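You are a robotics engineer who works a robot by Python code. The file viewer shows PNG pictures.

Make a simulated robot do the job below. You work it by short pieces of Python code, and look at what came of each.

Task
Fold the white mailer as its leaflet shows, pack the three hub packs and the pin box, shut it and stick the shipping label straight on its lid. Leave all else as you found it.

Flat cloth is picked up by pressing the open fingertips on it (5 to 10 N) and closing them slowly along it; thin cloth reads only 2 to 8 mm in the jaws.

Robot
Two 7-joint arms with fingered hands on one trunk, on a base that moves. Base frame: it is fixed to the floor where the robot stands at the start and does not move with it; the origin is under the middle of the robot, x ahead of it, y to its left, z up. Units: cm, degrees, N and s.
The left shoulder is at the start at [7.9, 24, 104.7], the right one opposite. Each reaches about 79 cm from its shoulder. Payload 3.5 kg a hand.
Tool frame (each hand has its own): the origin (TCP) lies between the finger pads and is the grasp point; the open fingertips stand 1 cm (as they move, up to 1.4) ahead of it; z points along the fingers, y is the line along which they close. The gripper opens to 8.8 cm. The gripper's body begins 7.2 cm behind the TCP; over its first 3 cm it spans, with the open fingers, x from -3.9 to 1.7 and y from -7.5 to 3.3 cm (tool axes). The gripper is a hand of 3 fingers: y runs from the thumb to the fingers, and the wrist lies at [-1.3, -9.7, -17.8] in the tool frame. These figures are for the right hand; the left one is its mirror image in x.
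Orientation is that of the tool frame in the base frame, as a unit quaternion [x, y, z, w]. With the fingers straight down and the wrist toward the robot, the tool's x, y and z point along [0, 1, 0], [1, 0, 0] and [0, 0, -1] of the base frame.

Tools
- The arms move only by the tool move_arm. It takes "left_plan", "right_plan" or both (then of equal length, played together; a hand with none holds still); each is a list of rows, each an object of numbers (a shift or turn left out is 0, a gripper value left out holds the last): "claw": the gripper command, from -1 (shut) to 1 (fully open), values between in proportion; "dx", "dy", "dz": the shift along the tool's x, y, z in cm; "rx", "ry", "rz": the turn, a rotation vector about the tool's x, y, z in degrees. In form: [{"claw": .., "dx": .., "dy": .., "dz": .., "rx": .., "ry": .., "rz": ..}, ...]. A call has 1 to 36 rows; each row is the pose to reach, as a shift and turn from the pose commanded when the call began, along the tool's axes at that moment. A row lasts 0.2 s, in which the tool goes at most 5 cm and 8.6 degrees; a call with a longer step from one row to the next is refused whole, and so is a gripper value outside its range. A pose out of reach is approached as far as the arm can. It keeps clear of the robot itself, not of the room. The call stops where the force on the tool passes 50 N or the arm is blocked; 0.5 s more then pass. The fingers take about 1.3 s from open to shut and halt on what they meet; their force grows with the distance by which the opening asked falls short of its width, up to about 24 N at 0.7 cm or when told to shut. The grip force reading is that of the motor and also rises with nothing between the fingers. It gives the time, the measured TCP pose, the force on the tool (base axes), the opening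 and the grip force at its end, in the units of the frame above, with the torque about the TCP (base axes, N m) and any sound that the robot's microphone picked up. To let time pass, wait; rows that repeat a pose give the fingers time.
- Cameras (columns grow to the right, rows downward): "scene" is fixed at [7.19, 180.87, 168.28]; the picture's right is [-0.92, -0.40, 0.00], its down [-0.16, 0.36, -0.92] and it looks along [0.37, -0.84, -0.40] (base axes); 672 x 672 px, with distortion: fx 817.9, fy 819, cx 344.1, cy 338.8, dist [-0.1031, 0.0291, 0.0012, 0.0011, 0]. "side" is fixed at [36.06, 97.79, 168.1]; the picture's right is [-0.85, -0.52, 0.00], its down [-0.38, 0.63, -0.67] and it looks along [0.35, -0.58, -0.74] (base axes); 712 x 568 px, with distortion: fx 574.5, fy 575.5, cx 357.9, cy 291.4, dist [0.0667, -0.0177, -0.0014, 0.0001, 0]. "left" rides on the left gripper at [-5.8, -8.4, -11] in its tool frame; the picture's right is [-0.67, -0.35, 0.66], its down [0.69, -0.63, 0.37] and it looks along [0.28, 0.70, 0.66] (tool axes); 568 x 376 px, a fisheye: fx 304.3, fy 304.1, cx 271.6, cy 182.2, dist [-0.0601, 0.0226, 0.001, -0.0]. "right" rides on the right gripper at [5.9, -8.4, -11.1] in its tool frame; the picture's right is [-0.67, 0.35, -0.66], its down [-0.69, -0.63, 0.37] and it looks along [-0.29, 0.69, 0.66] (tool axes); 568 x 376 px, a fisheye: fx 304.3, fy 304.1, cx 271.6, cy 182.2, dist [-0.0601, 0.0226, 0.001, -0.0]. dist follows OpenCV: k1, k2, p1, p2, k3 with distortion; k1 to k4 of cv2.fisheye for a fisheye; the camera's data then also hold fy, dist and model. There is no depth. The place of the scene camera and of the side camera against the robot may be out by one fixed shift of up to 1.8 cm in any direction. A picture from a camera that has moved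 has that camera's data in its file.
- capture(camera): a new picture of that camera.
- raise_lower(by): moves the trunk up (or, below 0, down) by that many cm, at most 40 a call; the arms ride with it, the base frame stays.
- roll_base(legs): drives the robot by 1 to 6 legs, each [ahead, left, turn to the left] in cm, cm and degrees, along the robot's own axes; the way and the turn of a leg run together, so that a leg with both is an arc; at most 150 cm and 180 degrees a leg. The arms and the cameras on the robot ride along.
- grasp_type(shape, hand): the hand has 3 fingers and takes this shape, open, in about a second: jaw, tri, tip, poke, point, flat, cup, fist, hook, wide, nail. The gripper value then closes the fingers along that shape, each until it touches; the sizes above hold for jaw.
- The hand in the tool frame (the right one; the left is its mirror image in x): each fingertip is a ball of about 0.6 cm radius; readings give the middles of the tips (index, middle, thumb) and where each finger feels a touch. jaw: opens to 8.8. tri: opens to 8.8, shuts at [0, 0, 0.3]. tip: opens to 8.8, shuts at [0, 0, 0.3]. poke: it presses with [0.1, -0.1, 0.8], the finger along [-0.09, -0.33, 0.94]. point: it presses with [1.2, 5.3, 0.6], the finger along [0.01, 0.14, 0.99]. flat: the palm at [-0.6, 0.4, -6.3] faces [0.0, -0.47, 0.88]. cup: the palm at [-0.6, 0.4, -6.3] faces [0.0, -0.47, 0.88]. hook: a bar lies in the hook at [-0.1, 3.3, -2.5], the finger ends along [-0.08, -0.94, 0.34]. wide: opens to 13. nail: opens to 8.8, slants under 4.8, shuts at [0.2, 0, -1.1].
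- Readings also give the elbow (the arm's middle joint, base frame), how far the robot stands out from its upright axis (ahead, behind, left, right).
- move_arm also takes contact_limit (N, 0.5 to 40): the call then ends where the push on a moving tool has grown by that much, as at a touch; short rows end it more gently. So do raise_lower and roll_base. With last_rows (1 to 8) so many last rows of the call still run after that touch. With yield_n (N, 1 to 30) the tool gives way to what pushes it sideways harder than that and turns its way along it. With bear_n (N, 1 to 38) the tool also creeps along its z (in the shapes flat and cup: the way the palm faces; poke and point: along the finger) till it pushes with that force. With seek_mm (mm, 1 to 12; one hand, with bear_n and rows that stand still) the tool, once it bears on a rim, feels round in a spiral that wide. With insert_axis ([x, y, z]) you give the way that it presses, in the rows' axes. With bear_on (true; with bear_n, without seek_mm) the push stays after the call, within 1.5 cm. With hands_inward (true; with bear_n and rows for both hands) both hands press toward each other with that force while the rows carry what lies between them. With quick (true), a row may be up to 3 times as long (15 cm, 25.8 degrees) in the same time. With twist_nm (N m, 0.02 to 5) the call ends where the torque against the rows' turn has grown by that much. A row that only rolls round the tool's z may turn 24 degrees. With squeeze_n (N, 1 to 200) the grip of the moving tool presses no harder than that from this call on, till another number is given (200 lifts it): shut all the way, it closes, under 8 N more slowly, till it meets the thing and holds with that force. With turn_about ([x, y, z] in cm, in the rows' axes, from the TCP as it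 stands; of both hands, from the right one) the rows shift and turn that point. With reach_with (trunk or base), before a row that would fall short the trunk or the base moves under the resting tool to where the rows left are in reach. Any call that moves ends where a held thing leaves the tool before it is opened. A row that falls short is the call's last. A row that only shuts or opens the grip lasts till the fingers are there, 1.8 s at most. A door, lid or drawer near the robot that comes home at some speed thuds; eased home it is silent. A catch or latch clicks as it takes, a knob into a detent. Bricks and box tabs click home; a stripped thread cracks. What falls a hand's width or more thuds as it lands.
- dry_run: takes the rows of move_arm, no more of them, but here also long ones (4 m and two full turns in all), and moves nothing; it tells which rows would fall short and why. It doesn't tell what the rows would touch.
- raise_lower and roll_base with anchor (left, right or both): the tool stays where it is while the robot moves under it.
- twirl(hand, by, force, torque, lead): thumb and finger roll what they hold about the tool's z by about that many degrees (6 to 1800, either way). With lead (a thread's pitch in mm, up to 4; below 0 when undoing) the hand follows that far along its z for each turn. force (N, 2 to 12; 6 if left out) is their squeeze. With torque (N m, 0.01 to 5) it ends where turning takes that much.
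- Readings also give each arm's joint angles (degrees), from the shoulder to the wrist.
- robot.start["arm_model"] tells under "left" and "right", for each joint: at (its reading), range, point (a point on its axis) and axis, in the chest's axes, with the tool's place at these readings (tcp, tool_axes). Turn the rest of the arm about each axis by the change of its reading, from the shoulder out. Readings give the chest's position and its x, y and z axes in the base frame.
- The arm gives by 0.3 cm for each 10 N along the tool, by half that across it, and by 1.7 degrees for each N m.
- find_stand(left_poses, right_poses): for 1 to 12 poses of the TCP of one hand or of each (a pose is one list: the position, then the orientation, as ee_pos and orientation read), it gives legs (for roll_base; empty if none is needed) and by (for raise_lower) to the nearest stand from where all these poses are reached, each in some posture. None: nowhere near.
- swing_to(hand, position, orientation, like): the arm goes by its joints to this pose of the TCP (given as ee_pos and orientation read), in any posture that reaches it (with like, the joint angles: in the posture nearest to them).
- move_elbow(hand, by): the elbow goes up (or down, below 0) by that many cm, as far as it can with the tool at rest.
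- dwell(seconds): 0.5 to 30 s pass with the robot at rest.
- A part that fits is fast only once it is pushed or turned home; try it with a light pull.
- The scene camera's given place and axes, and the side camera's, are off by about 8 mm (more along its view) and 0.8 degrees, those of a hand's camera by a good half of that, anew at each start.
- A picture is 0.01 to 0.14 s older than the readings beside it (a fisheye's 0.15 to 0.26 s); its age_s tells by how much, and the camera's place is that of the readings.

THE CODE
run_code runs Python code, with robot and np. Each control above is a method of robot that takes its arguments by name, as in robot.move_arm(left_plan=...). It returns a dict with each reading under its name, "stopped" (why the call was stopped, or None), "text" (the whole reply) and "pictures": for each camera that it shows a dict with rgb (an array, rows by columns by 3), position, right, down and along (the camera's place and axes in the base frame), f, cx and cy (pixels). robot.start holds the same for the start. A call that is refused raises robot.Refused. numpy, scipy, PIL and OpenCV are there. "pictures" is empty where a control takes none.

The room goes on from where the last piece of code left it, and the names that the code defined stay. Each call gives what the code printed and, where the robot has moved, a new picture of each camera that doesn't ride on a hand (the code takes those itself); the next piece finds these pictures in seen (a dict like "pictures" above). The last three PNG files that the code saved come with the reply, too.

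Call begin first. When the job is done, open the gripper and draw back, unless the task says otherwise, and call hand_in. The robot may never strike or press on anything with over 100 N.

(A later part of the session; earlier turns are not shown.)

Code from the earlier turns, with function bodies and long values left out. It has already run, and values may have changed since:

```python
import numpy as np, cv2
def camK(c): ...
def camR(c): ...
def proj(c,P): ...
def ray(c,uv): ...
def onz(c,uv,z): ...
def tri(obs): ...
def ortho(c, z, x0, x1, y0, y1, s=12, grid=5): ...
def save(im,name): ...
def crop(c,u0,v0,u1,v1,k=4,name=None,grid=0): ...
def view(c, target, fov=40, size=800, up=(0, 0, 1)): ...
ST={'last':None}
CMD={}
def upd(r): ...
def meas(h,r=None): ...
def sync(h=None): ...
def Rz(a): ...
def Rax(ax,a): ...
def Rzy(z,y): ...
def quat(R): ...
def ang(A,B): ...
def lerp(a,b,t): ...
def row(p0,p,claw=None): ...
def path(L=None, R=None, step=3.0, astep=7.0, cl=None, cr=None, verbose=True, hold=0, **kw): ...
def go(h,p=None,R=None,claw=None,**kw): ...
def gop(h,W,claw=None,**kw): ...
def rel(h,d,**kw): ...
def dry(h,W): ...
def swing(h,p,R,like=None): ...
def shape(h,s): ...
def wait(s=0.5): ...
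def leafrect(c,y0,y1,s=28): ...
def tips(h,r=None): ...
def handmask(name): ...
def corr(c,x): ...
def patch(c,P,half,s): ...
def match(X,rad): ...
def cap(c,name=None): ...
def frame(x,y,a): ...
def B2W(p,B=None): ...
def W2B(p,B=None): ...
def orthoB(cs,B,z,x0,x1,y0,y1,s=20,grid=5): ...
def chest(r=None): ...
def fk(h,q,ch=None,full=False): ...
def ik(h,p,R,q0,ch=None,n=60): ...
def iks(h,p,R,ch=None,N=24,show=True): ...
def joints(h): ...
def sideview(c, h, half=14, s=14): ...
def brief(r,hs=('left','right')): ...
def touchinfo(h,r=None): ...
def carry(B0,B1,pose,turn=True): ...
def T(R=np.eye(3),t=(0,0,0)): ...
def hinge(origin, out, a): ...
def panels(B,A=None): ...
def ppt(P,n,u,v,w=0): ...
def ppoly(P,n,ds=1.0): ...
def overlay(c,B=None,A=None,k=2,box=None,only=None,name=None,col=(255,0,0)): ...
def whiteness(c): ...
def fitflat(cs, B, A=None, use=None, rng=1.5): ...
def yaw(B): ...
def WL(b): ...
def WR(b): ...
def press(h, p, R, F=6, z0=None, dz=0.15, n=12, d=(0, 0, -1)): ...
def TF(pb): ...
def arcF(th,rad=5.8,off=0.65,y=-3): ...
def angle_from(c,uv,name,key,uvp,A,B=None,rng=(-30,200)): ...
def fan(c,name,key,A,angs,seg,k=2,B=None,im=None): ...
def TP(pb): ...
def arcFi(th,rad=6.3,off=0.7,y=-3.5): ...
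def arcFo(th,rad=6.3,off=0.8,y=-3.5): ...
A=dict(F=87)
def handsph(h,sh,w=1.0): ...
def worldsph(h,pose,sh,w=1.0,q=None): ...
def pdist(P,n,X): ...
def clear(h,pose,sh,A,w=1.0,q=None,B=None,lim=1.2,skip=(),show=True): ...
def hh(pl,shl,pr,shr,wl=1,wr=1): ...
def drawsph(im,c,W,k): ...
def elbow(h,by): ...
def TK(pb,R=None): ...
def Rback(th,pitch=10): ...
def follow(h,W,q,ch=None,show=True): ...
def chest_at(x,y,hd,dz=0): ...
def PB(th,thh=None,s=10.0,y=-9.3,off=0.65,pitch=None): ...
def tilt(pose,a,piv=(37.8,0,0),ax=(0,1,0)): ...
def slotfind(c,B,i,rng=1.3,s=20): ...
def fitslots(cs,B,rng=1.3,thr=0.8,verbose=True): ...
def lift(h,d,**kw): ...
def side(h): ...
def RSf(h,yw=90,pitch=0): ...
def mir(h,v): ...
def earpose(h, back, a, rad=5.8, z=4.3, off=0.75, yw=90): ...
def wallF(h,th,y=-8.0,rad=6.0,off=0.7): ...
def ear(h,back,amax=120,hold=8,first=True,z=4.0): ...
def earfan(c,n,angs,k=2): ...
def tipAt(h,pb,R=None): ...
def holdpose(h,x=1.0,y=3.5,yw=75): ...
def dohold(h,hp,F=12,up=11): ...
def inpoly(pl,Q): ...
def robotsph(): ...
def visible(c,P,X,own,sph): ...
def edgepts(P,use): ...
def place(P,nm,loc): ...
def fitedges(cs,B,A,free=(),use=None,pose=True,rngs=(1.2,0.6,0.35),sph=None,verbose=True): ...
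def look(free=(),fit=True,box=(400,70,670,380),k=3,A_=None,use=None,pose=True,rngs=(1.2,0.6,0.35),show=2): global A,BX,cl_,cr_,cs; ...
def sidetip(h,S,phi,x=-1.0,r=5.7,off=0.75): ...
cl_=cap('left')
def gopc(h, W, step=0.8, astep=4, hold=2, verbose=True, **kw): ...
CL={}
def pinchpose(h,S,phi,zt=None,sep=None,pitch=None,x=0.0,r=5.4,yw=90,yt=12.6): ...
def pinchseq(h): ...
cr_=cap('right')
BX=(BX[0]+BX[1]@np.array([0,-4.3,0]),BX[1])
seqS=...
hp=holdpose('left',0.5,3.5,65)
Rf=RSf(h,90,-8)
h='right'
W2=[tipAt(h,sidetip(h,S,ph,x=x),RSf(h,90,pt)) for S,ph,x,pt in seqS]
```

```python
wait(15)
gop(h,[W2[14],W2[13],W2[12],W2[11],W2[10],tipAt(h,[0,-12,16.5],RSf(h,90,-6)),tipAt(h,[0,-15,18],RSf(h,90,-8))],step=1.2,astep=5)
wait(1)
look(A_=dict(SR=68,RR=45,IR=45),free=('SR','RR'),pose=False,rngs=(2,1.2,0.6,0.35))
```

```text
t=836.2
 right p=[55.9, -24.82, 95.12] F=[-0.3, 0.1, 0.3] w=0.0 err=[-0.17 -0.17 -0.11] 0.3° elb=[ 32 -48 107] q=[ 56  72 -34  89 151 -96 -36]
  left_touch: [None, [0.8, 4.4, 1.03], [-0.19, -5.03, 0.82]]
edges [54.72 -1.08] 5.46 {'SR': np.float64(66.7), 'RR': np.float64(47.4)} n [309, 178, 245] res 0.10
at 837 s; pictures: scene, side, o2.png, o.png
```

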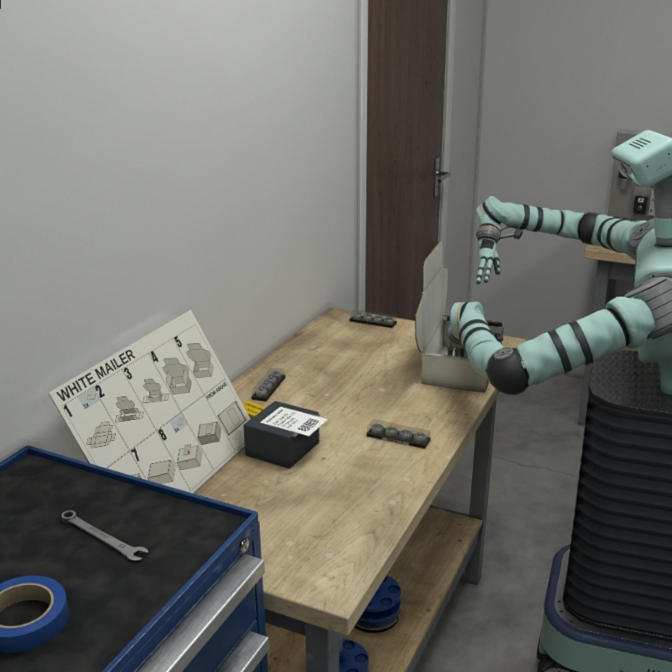

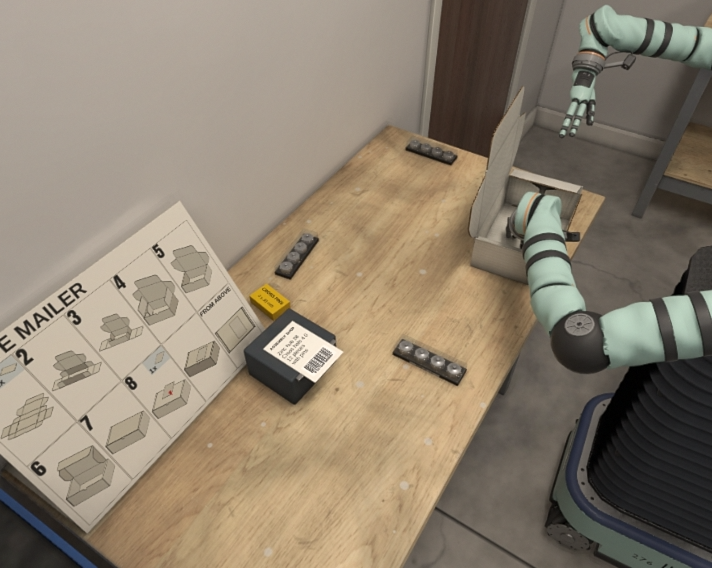

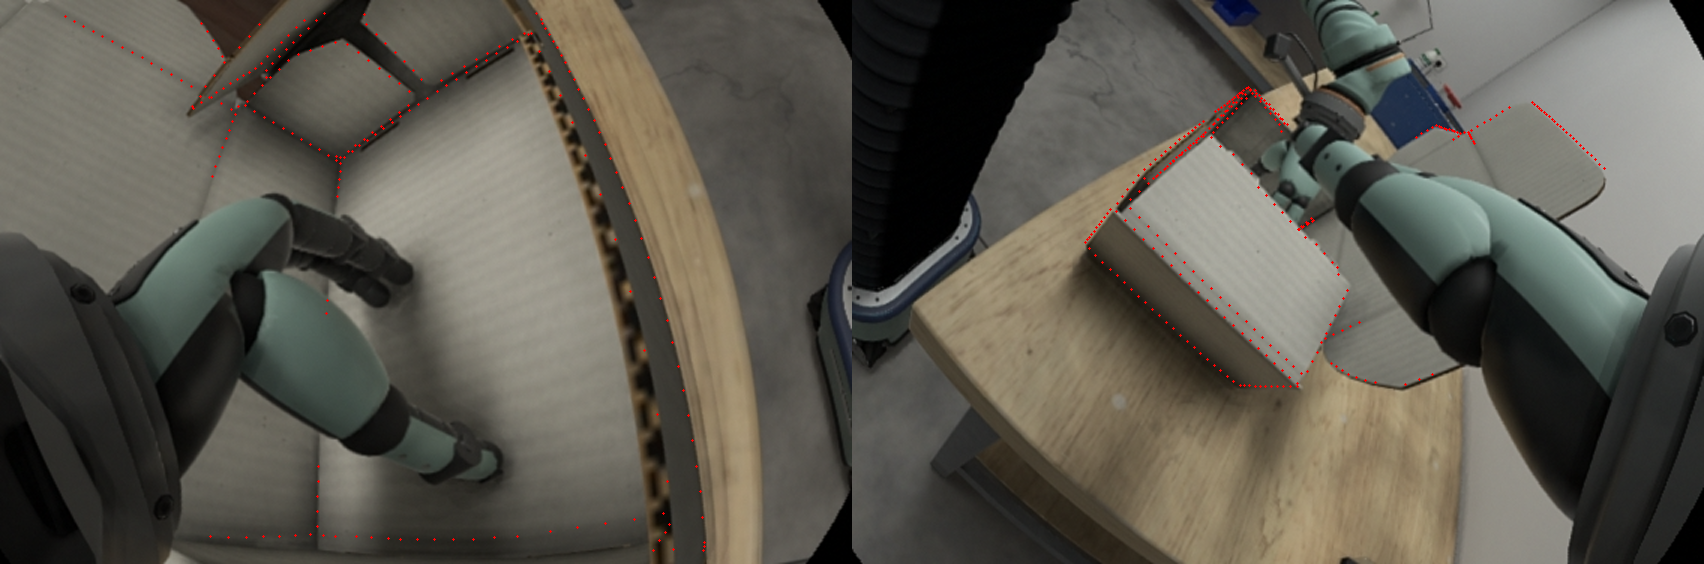

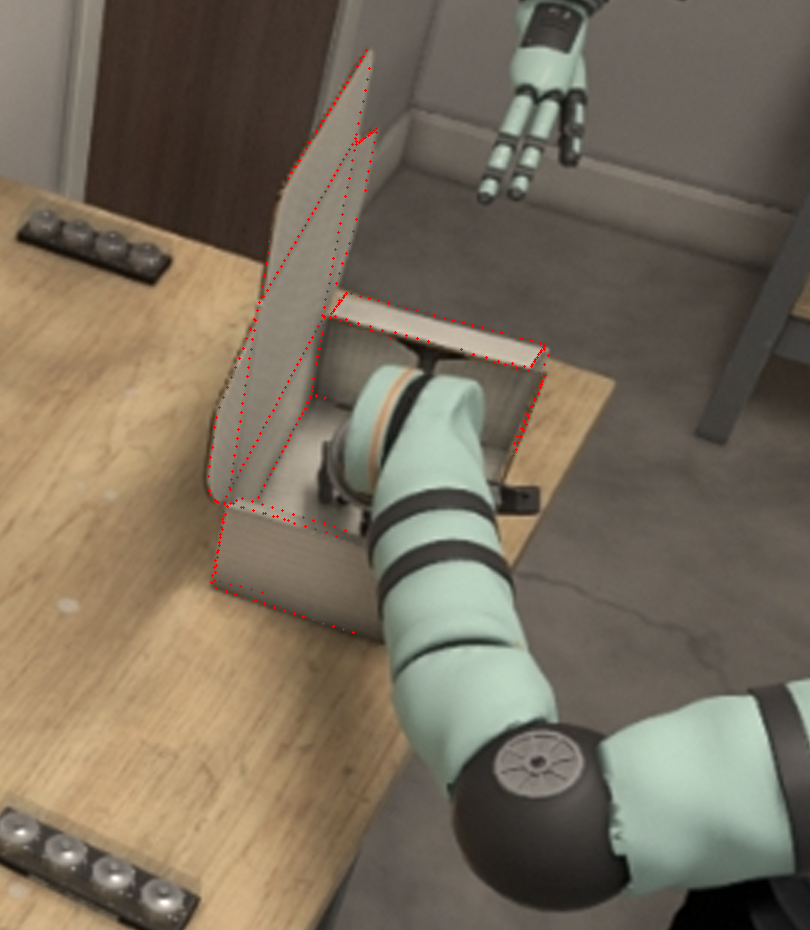

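```python
shape(h,'jaw')
PS=pinchseq(h); q=joints(h)
p0,R0_,c0=PS[0][2]
pre=(p0-R0_[:,2]*2+B2W([0,-1.0,2.0])-B2W([0,0,0]),R0_)
print(W2B(pre[0]),W2B(CMD[h][0])); clear(h,pre,'jaw',A,0.9)
for S,ph,(p,R,c) in PS[:6]:
    q,e,pts=ik(h,p,R,q)
    cc=clear(h,(p,R),'jaw',dict(A,SR=S,RR=ph/2,IR=ph/2),(c+1)/2,q=q,lim=0.6,show=False)
    print(S,ph,W2B(p).round(1),round(c,2),q.round(0),round(e,2),cc,hh(hp,'jaw',(p,R),'jaw',0.85,(c+1)/2))
```

```text
right jaw [[0.58, 5.01, 0.22], [-0.91, 5.17, 0.39], [1.15, -4.14, 0.37]] None
[-9.58160451e-15 -1.63898278e+01  1.35445180e+01] [ -0.9        -23.59070885  15.17693049]
right {}
68 84 [ -0.  -14.5   9.7] 0.81 [  43.   43.  -11.   87.  138. -102.  -32.] 0.0 {'IR:i2': 0.3, 'IR:m2': 0.2} (10.4, 'i1', 'm2')
78 95 [  0.  -12.1   8.1] 0.81 [  42.   38.  -10.   87.  132. -102.  -31.] 0.0 {'IR:i2': 0.1, 'IR:m2': -0.0} (7.6, 'i1', 'm2')
87 108 [ 0.  -9.7  6.6] 0.35 [  42.   35.  -12.   88.  127. -100.  -31.] 0.0 {'SR:t2': 0.1, 'IR:i2': 0.0, 'IR:m2': -0.0} (5.6, 'i1', 'm2')
90 125 [-0.  -9.5  5.5] 0.15 [ 48.  40. -23.  91. 120. -97. -25.] 0.0 {'SR:t2': 0.1, 'IR:i2': 0.0, 'IR:m2': -0.0} (5.0, 'm1', 'm2')
90 143 [ -0.  -10.    4.5] -0.09 [ 51.  43. -31.  91. 117. -95. -23.] 0.0 {'SR:t1': 0.3, 'SR:t2': 0.0, 'RR:t1': 0.3, 'RR:t2': 0.5, 'IR:i2': -0.0, 'IR:m2': -0.1} (4.9, 'i1', 'm1')
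90 160 [ -0.  -10.6   3.6] -0.39 [ 52.  45. -34.  91. 116. -93. -23.] 0.0 {'SR:t1': 0.3, 'SR:t2': 0.0, 'RR:t1': 0.3, 'IR:i2': -0.1, 'IR:m2': -0.1} (5.2, 'm1', 'm1')
at 838 s; pictures: scene, side
```

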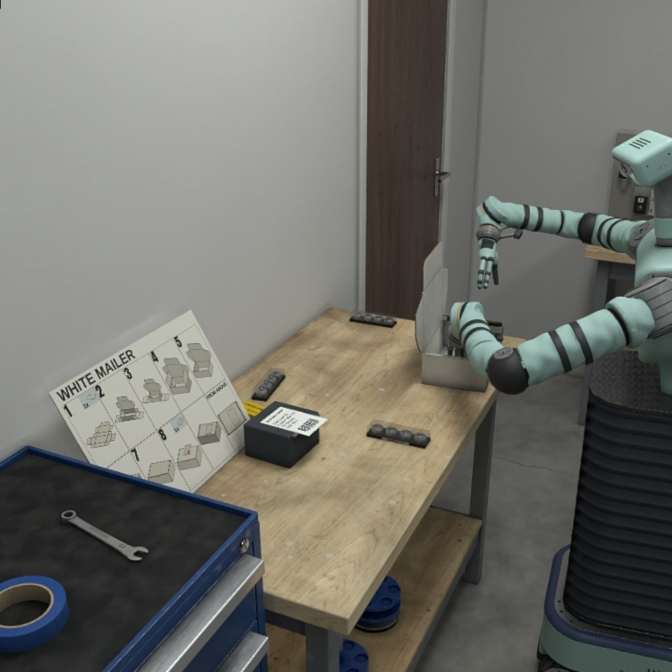

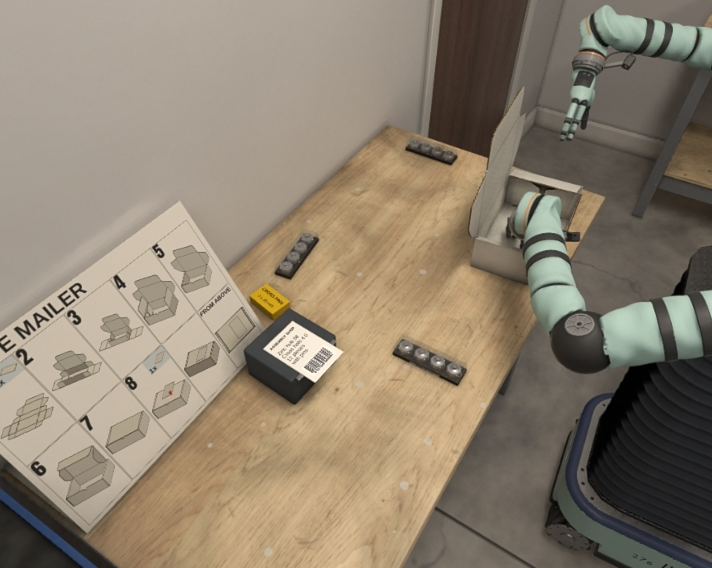

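```python
go(h,pre[0],pre[1],claw=0.81,hold=2); CL[h]=0.81
print(joints(h),ST['last']['right_elbow'])
gopc(h,[PS[0][2]],contact_limit=8)
r=gopc(h,[s[2] for s in PS[1:5]],contact_limit=10); print(W2B(tips(h)).round(1).tolist())
look(A_=dict(SR=90,RR=72,IR=72),free=('SR','RR'),pose=False)
```

```text
t=839.3
 right p=[56.19, -17.55, 93.7] F=[0.71, 0.11, -0.33] w=8.06 err=[-0.09 -0.15  0.11] 0.4° elb=[ 33 -46 102] q=[ 50  62 -29  89 152 -86 -43]
  left_touch: [None, [0.79, 4.35, 0.97], [-0.26, -5.03, 0.8]]
[ 50.2  61.8 -29.   88.7 152.  -86.1 -43.3] [32.9, -45.82, 101.82]
t=841.6
 right p=[55.96, -15.48, 89.82] F=[0.21, 0.13, -0.06] w=8.06 err=[-0.14  0.08  0.04] 0.4° elb=[ 33 -45 100] q=[ 48  57 -30  88 147 -83 -46]
  left_touch: [None, [0.76, 4.43, 0.99], [-0.25, -4.99, 0.86]]
t=844.5 STOP=stopped in row 9 (right hand): the force on the tool changed by as much as was asked; the commanded pose now lies on the row's line, as far along as the tool got
 right p=[55.58, -11.41, 87.12] F=[0.5, -0.1, 0.1] w=4.74 err=[0. 0. 0.] 0.0° elb=[ 34 -43  98] q=[ 48  52 -33  90 138 -78 -45]
  left_touch: [None, [0.57, 4.42, 0.93], [-0.12, -4.85, 0.74]]
  right_touch: [[0.35, 2.85, 0.91], None, None]
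[[-0.5, -7.4, 7.9], [0.9, -6.7, 8.3], [-0.2, -12.4, 5.8]]
edges [54.72 -1.08] 5.46 {'SR': np.float64(91.2), 'RR': np.float64(44.9)} n [274, 125, 224] res 0.14
at 845 s; pictures: scene, side, o2.png, o.png
```

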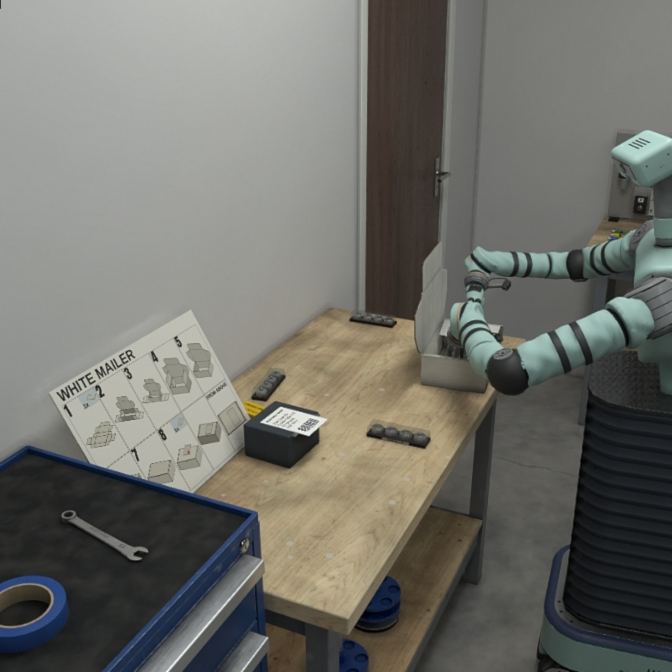

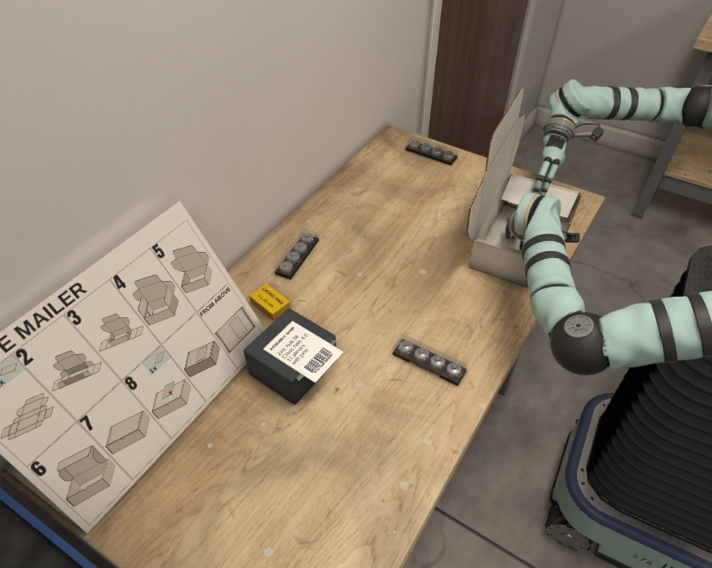

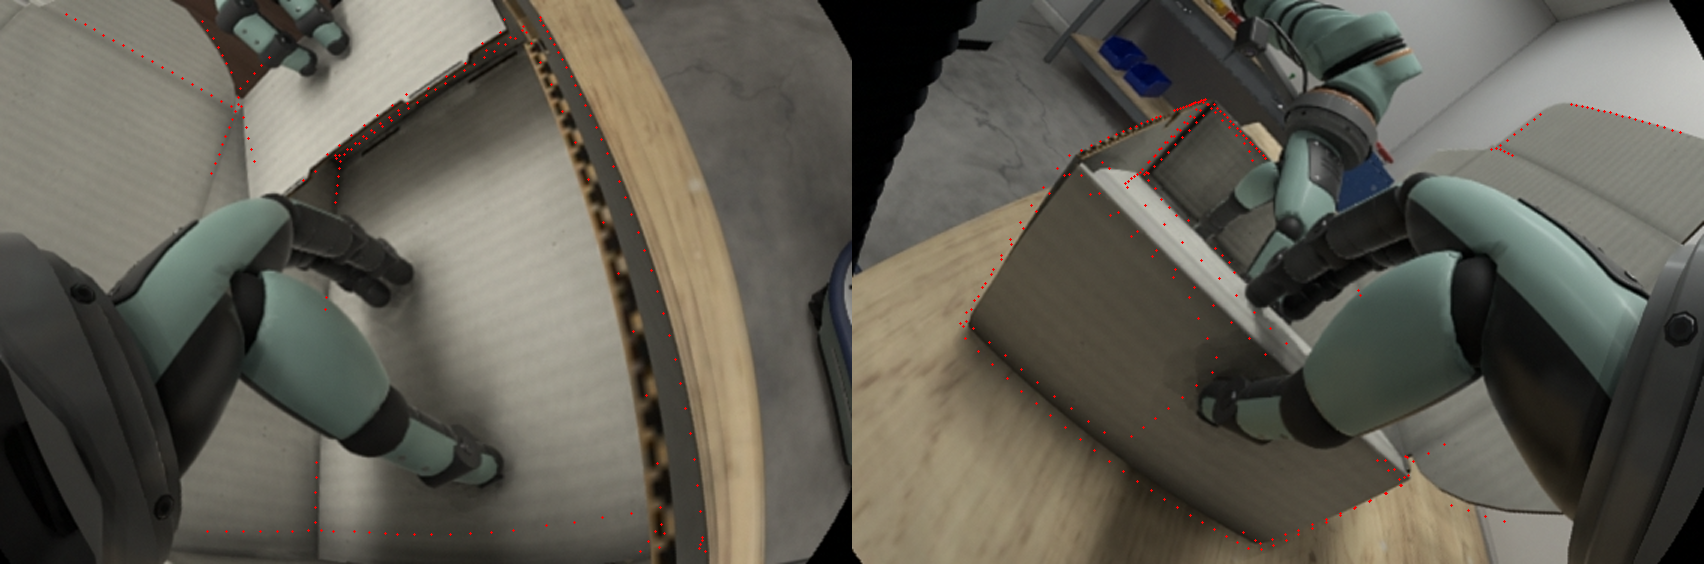

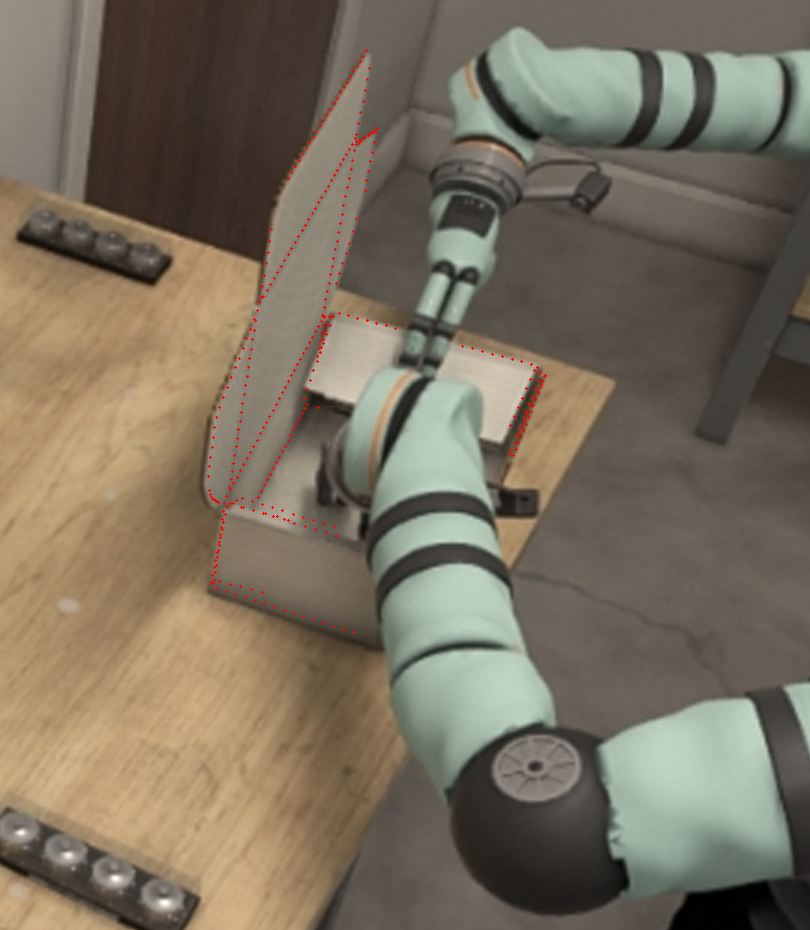

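```python
print(ST['last']['left_wrist_force'],ST['last']['left_ee_pos'])
look(A_=dict(SR=90,RR=54,IR=54),free=('SR','RR'),pose=True,show=1)
print(W2B(tips(h)).round(2).tolist(),W2B(tips('left')).round(2).tolist())
save(np.hstack([orthoB([cr_],BX,0.1,-12,12,-18,-6,30,2),orthoB([cl_],BX,0.27,-12,12,-14,2,30,2)]),'a.png')
```

```text
[0.0, 1.5, 1.8] [55.02, 2.86, 81.19]
edges [54.63 -0.15] 5.08 {'SR': np.float64(75.4), 'RR': np.float64(56.6)} n [287, 145, 168] res 0.09
[[-0.44, -8.31, 7.9], [0.97, -7.6, 8.3], [-0.13, -13.29, 5.8]] [[1.99, -1.16, 0.99], [3.28, -0.51, 0.93], [-1.17, 7.12, 0.78]]
at 845 s; pictures: o2.png, a.png
```

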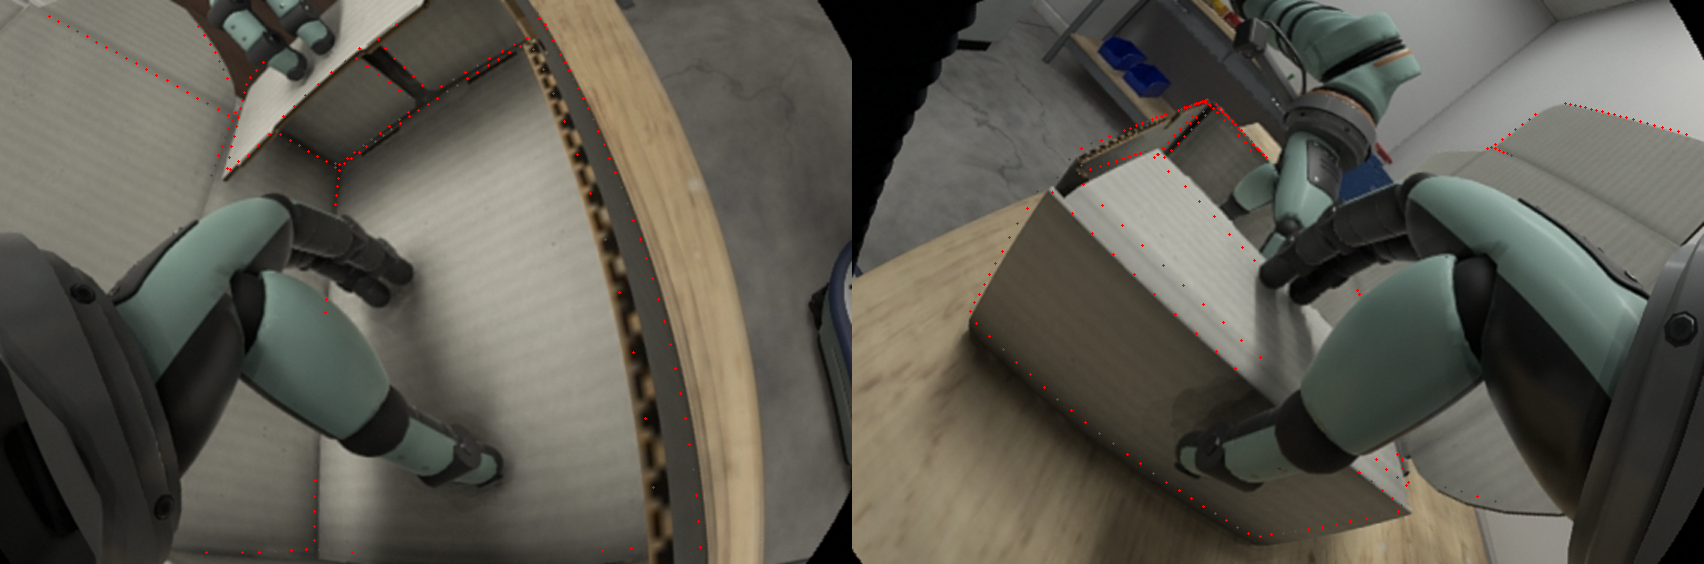

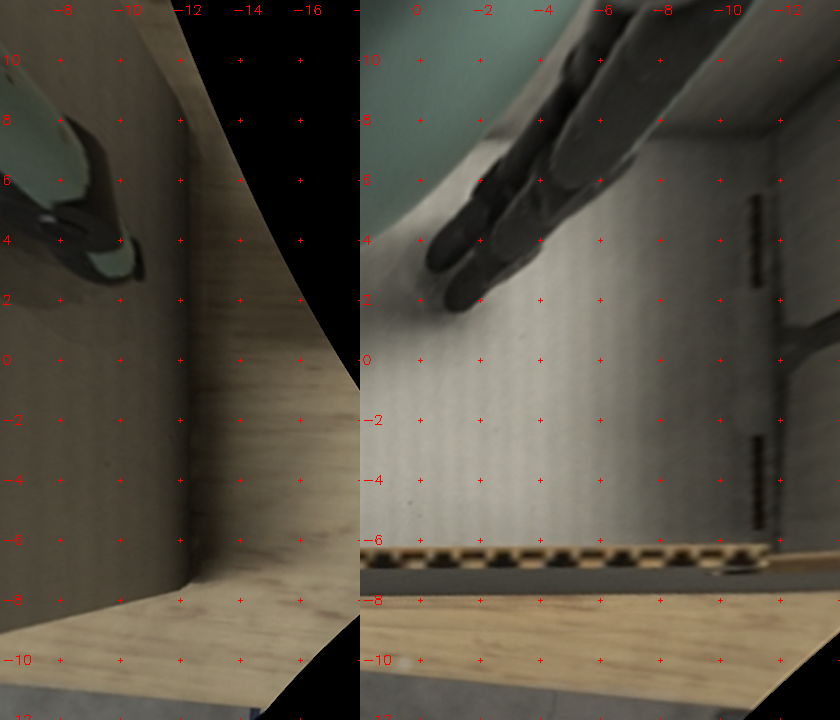

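```python
r=wait(0.5); print(r['left_mean force'],r['right_mean force'],r['right_width'],W2B(tips(h)).round(2).tolist())
if r['left_mean force'][2]<9:
    press('left',CMD['left'][0],CMD['left'][1],F=11)
PS=pinchseq(h)
CL[h]=float(np.clip(r['right_width']/4.4-1,-1,1)); print(CL[h],W2B(CMD[h][0]))
r=gopc(h,[s[2] for s in PS[2:4]],step=0.5,astep=3); print(W2B(tips(h)).round(1).tolist())
r=gopc(h,[PS[4][2]],step=0.5,astep=3); print(W2B(tips(h)).round(1).tolist())
look(A_=dict(SR=90,RR=72,IR=72),free=('SR','RR'),pose=True)
```

```text
[0.13, 0.64, 2.94] [0.27, 1.59, 1.81] 6.19 [[-0.49, -7.88, 8.37], [0.93, -7.61, 8.47], [0.1, -14.37, 5.5]]
t=851.1
 left p=[55.06, 2.81, 81.11] F=[0.05, 0.2, 14.97] w=7.28 err=[0.18 0.36 1.11] 0.5° elb=[35 36 99] q=[ 66  38 -60  96  80 -62  20]
  left_touch: [None, [0.8, 4.38, 0.88], [-0.17, -5.22, 0.82]]
  right_touch: [None, [-0.9, 3.55, 1.04], None]
0.40681818181818175 [ -0.05351889 -11.29508945   7.07      ]
t=853.8
 right p=[55.38, -9.64, 86.4] F=[-0.27, -1.97, 16.44] w=5.27 err=[-0.1   0.03  0.81] 1.1° elb=[ 36 -42 100] q=[ 56  52 -41  93 127 -77 -34]
  left_touch: [None, [0.75, 4.38, 0.85], [-0.21, -5.2, 0.7]]
  right_touch: [[0.71, 3.07, 0.85], [-0.91, 3.22, 0.87], [-0.03, -2.68, 0.53]]
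[[-0.6, -6.3, 6.5], [0.8, -6.4, 6.8], [-0.1, -12.6, 5.5]]
t=855.3
 right p=[55.64, -10.44, 84.46] F=[0.46, -2.27, -0.03] w=3.41 err=[ 0.12 -0.33 -0.1 ] 0.5° elb=[ 37 -41 101] q=[ 59  52 -46  93 121 -79 -28]
  left_touch: [None, [0.73, 4.33, 0.91], [-0.21, -5.2, 0.7]]
  right_touch: [[0.54, 1.61, 0.49], None, [-0.03, -1.77, 0.17]]
[[-0.4, -8.3, 4.3], [1.0, -8.1, 4.3], [0.0, -12.7, 4.1]]
edges [54.68 -0.15] 5.09 {'SR': np.float64(86.2), 'RR': np.float64(73.9)} n [263, 86, 159] res 0.12
at 855 s; pictures: scene, side, o2.png, o.png
```

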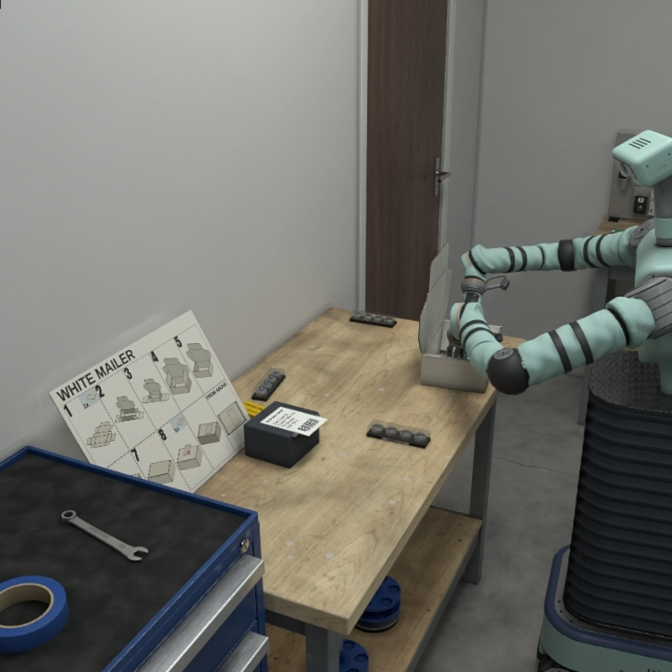

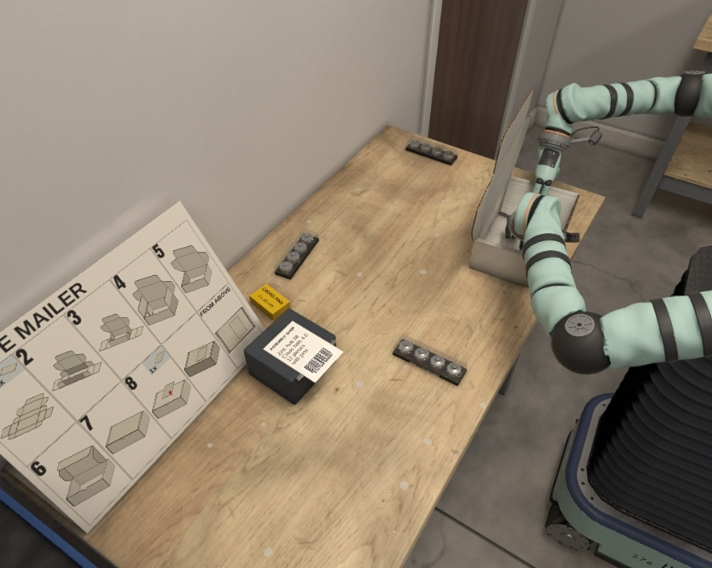

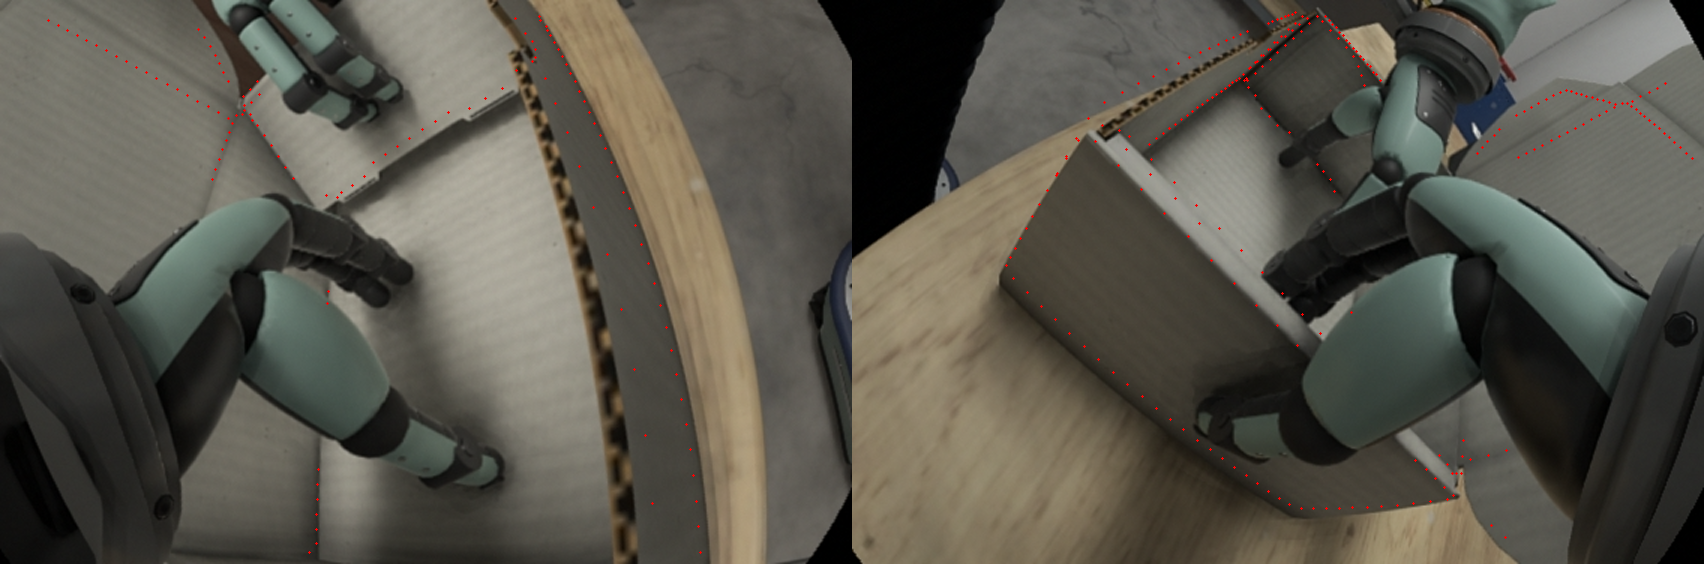

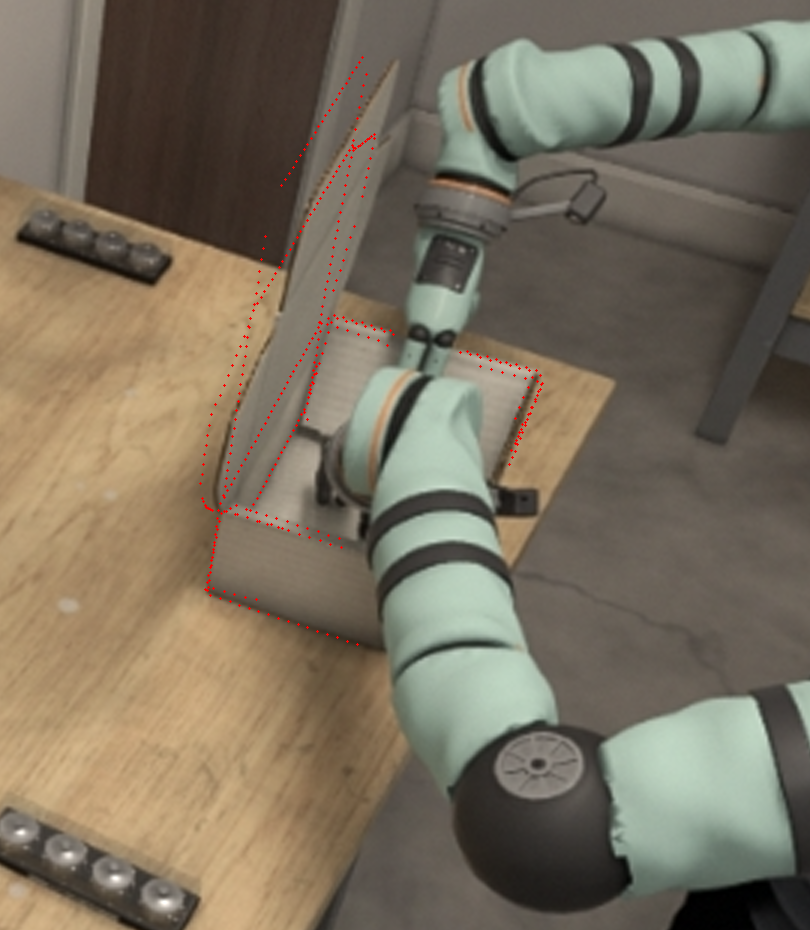

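```python
look(A_=dict(SR=90,RR=72,IR=72,F=90,K=91),free=('SR','RR','F','K','D'),pose=True,show=0)
print(W2B(tips(h)).round(2).tolist())
P5=pinchpose(h,90,160,zt=3.3,yt=12.7)
r=gopc(h,[P5],step=0.4,astep=3); print(W2B(tips(h)).round(1).tolist())
look(A_=dict(SR=90,RR=80,IR=80),free=('SR','RR','F','K','D'),pose=False)
```

```text
edges [54.61 -0.2 ] 4.91 {'SR': np.float64(86.7), 'RR': np.float64(72.0), 'F': np.float64(90.7), 'K': np.float64(92.4), 'D': np.float64(-1.5)} n [306, 79, 193] res 0.09
[[-0.37, -8.26, 4.28], [1.04, -8.06, 4.29], [0.1, -12.62, 4.1]]
t=856.8
 right p=[55.52, -10.94, 83.79] F=[1.21, -3.18, 2.07] w=2.41 err=[-0.01 -0.1   0.16] 0.2° elb=[ 37 -41 101] q=[ 60  52 -48  93 120 -80 -27]
  left_touch: [None, [0.82, 4.27, 0.91], [-0.16, -5.18, 0.67]]
  right_touch: [[0.48, 1.22, 0.37], None, [0.03, -1.34, 0.21]]
[[-0.4, -9.2, 3.5], [0.9, -9.0, 3.5], [0.0, -12.5, 3.5]]
edges [54.61 -0.2 ] 4.91 {'SR': np.float64(87.9), 'RR': np.float64(78.6), 'F': np.float64(90.2), 'K': np.float64(90.1), 'D': np.float64(1.8)} n [304, 104, 168] res 0.10
at 857 s; pictures: scene, side, o2.png, o.png
```

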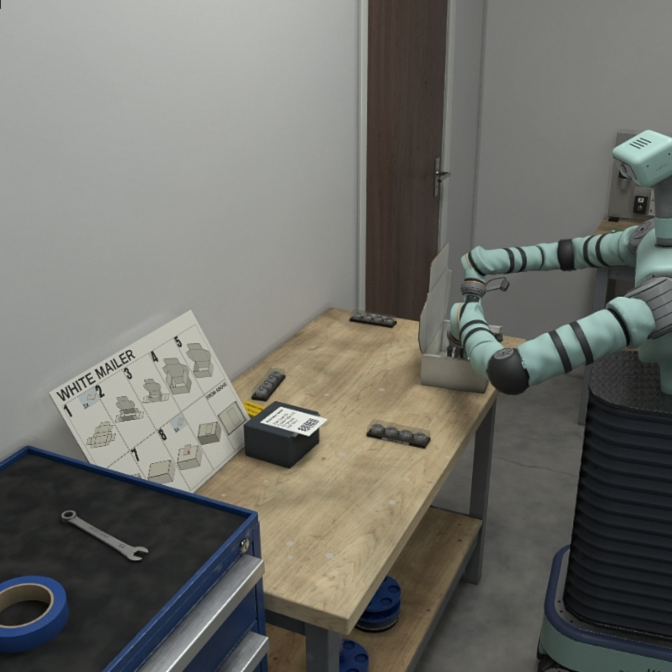

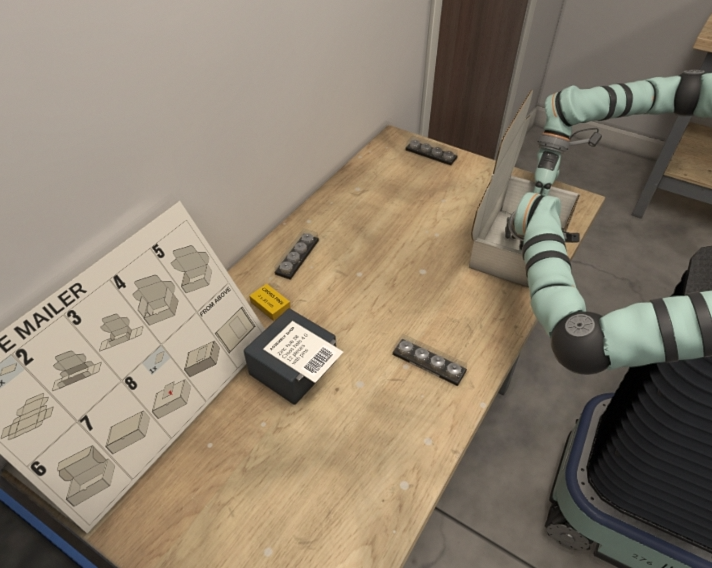

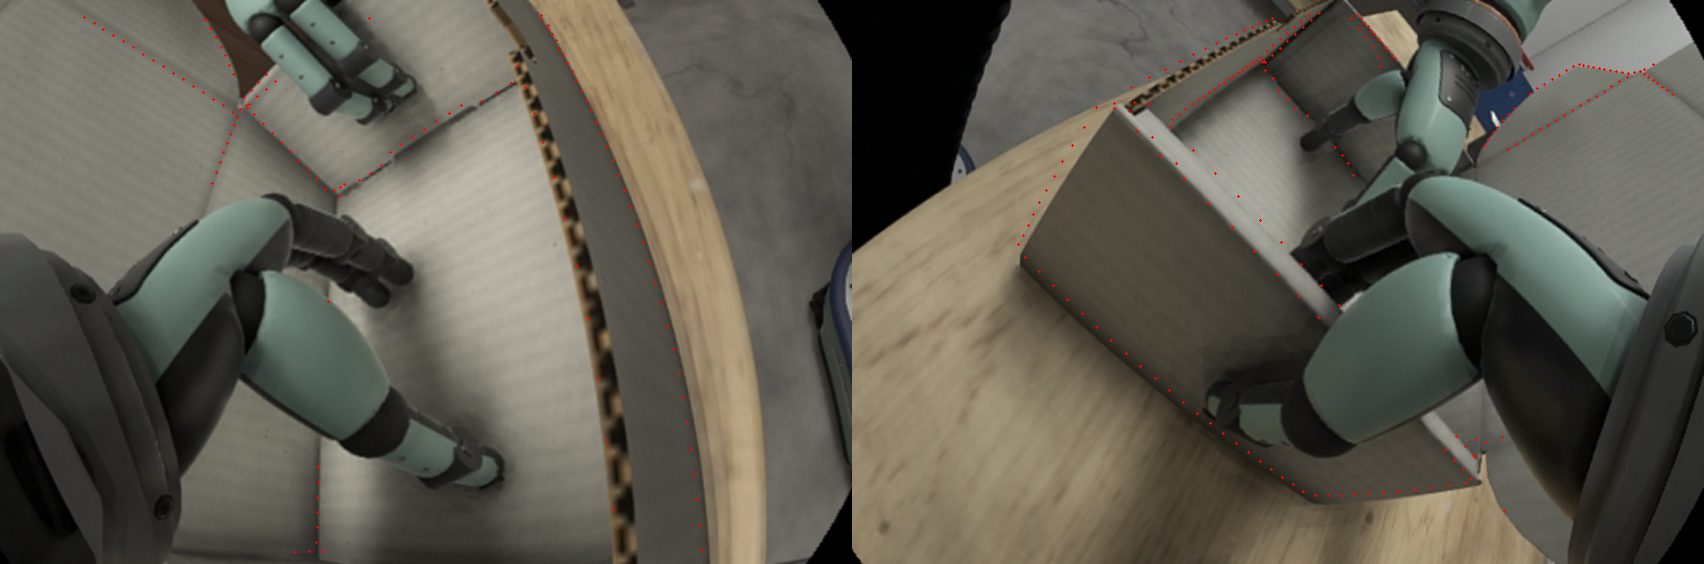

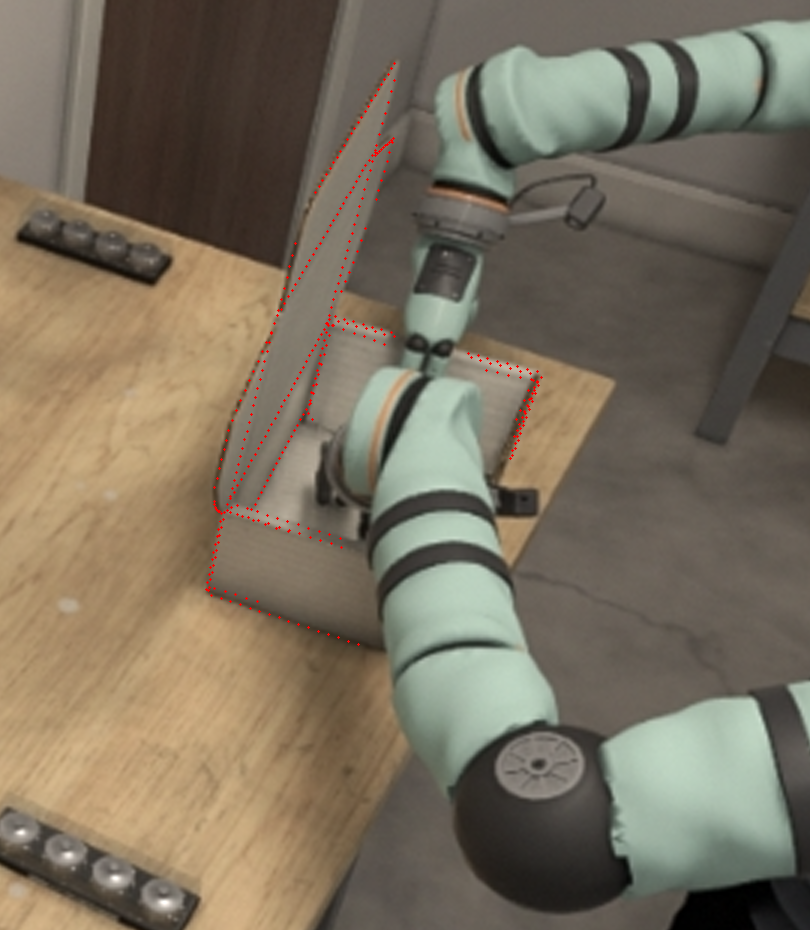

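```python
R0=RSf(h,90,0)
r=gopc(h,[(B2W([0,-10.45,2.8]),R0,-0.3),(B2W([0,-10.4,1.8]),R0,-0.3)],step=0.4,astep=3); print(W2B(tips(h)).round(2).tolist())
for y,c in [(10.7,-0.5),(11.0,-0.65),(11.3,-0.8),(11.5,-1)]:
    r=go(h,B2W([0,-y,1.9]),R0,claw=c,hold=3,step=0.3); print(y,c,r['right_finger_force'],r.get('heard'),W2B(tips(h)).round(2).tolist())
    if r['stopped'] or abs(r['right_mean force'][1])>15: break
look(A_=dict(SR=90,RR=88,IR=88),fit=False,show=1)
```

```text
t=859.3
 right p=[55.46, -10.59, 82.02] F=[0.51, -1.81, 3.16] w=2.71 err=[-0.04 -0.03  0.17] 0.1° elb=[ 37 -40 100] q=[ 58  51 -48  92 118 -79 -28]
  left_touch: [None, [0.77, 4.34, 0.93], [-0.17, -5.19, 0.75]]
  right_touch: [[0.53, 1.52, 0.51], [-0.8, 1.42, 0.46], [0.02, -1.59, 0.15]]
[[-0.51, -8.62, 1.69], [0.84, -8.54, 1.63], [-0.05, -12.39, 1.76]]
t=861.5
 right p=[55.49, -10.95, 81.89] F=[-0.94, -0.59, 1.59] w=2.35 err=[-0.04 -0.09 -0.06] 0.1° elb=[ 37 -41 100] q=[ 58  51 -48  92 118 -79 -28]
  left_touch: [None, [0.81, 4.38, 0.95], [-0.19, -5.21, 0.66]]
  right_touch: [[0.52, 1.31, 0.44], [-0.89, 1.37, 0.42], [0.08, -1.38, 0.21]]
10.7 -0.5 8.9 None [[-0.51, -9.05, 1.56], [0.83, -9.1, 1.48], [-0.07, -12.54, 1.71]]
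t=862.8
 right p=[55.6, -11.43, 81.93] F=[-0.19, -1.94, 1.18] w=1.77 err=[ 0.05 -0.27 -0.02] 0.0° elb=[ 37 -41 100] q=[ 58  52 -48  92 118 -79 -29]
  left_touch: [None, [0.82, 4.24, 0.9], [-0.14, -5.15, 0.7]]
  right_touch: [[0.5, 0.79, 0.34], [-0.92, 0.82, 0.33], [-0.01, -0.85, 0.09]]
11.0 -0.65 10.5 None [[-0.44, -10.02, 1.58], [1.0, -10.01, 1.68], [0.01, -12.61, 1.61]]
t=864.1
 right p=[55.7, -11.69, 81.84] F=[-1.01, -3.05, 0.46] w=1.01 err=[ 0.12 -0.23 -0.11] 0.2° elb=[ 37 -41 100] q=[ 58  52 -48  92 118 -79 -29]
  left_touch: [None, [0.81, 4.28, 0.96], [-0.25, -5.13, 0.69]]
  right_touch: [[0.48, 0.44, 0.18], [-0.91, 0.4, 0.25], [0.04, -0.48, 0.06]]
11.3 -0.8 11.1 None [[-0.38, -10.78, 1.5], [0.94, -10.68, 1.55], [0.1, -12.47, 1.7]]
t=865.2
 right p=[55.71, -11.63, 81.76] F=[-1.72, -0.12, 1.28] w=0.79 err=[ 0.11  0.03 -0.19] 0.1° elb=[ 37 -41 100] q=[ 58  52 -48  91 119 -79 -30]
  left_touch: [None, [0.76, 4.27, 0.86], [-0.26, -5.13, 0.79]]
  right_touch: [[0.6, 0.56, 0.26], [-1.05, 0.44, 0.2], [-0.03, -0.49, 0.08]]
  heard: click, click
11.5 -1 24.2 click, click [[-0.39, -10.63, 1.47], [1.07, -10.55, 1.54], [0.15, -12.39, 1.58]]
at 865 s; pictures: scene, side, o2.png
```

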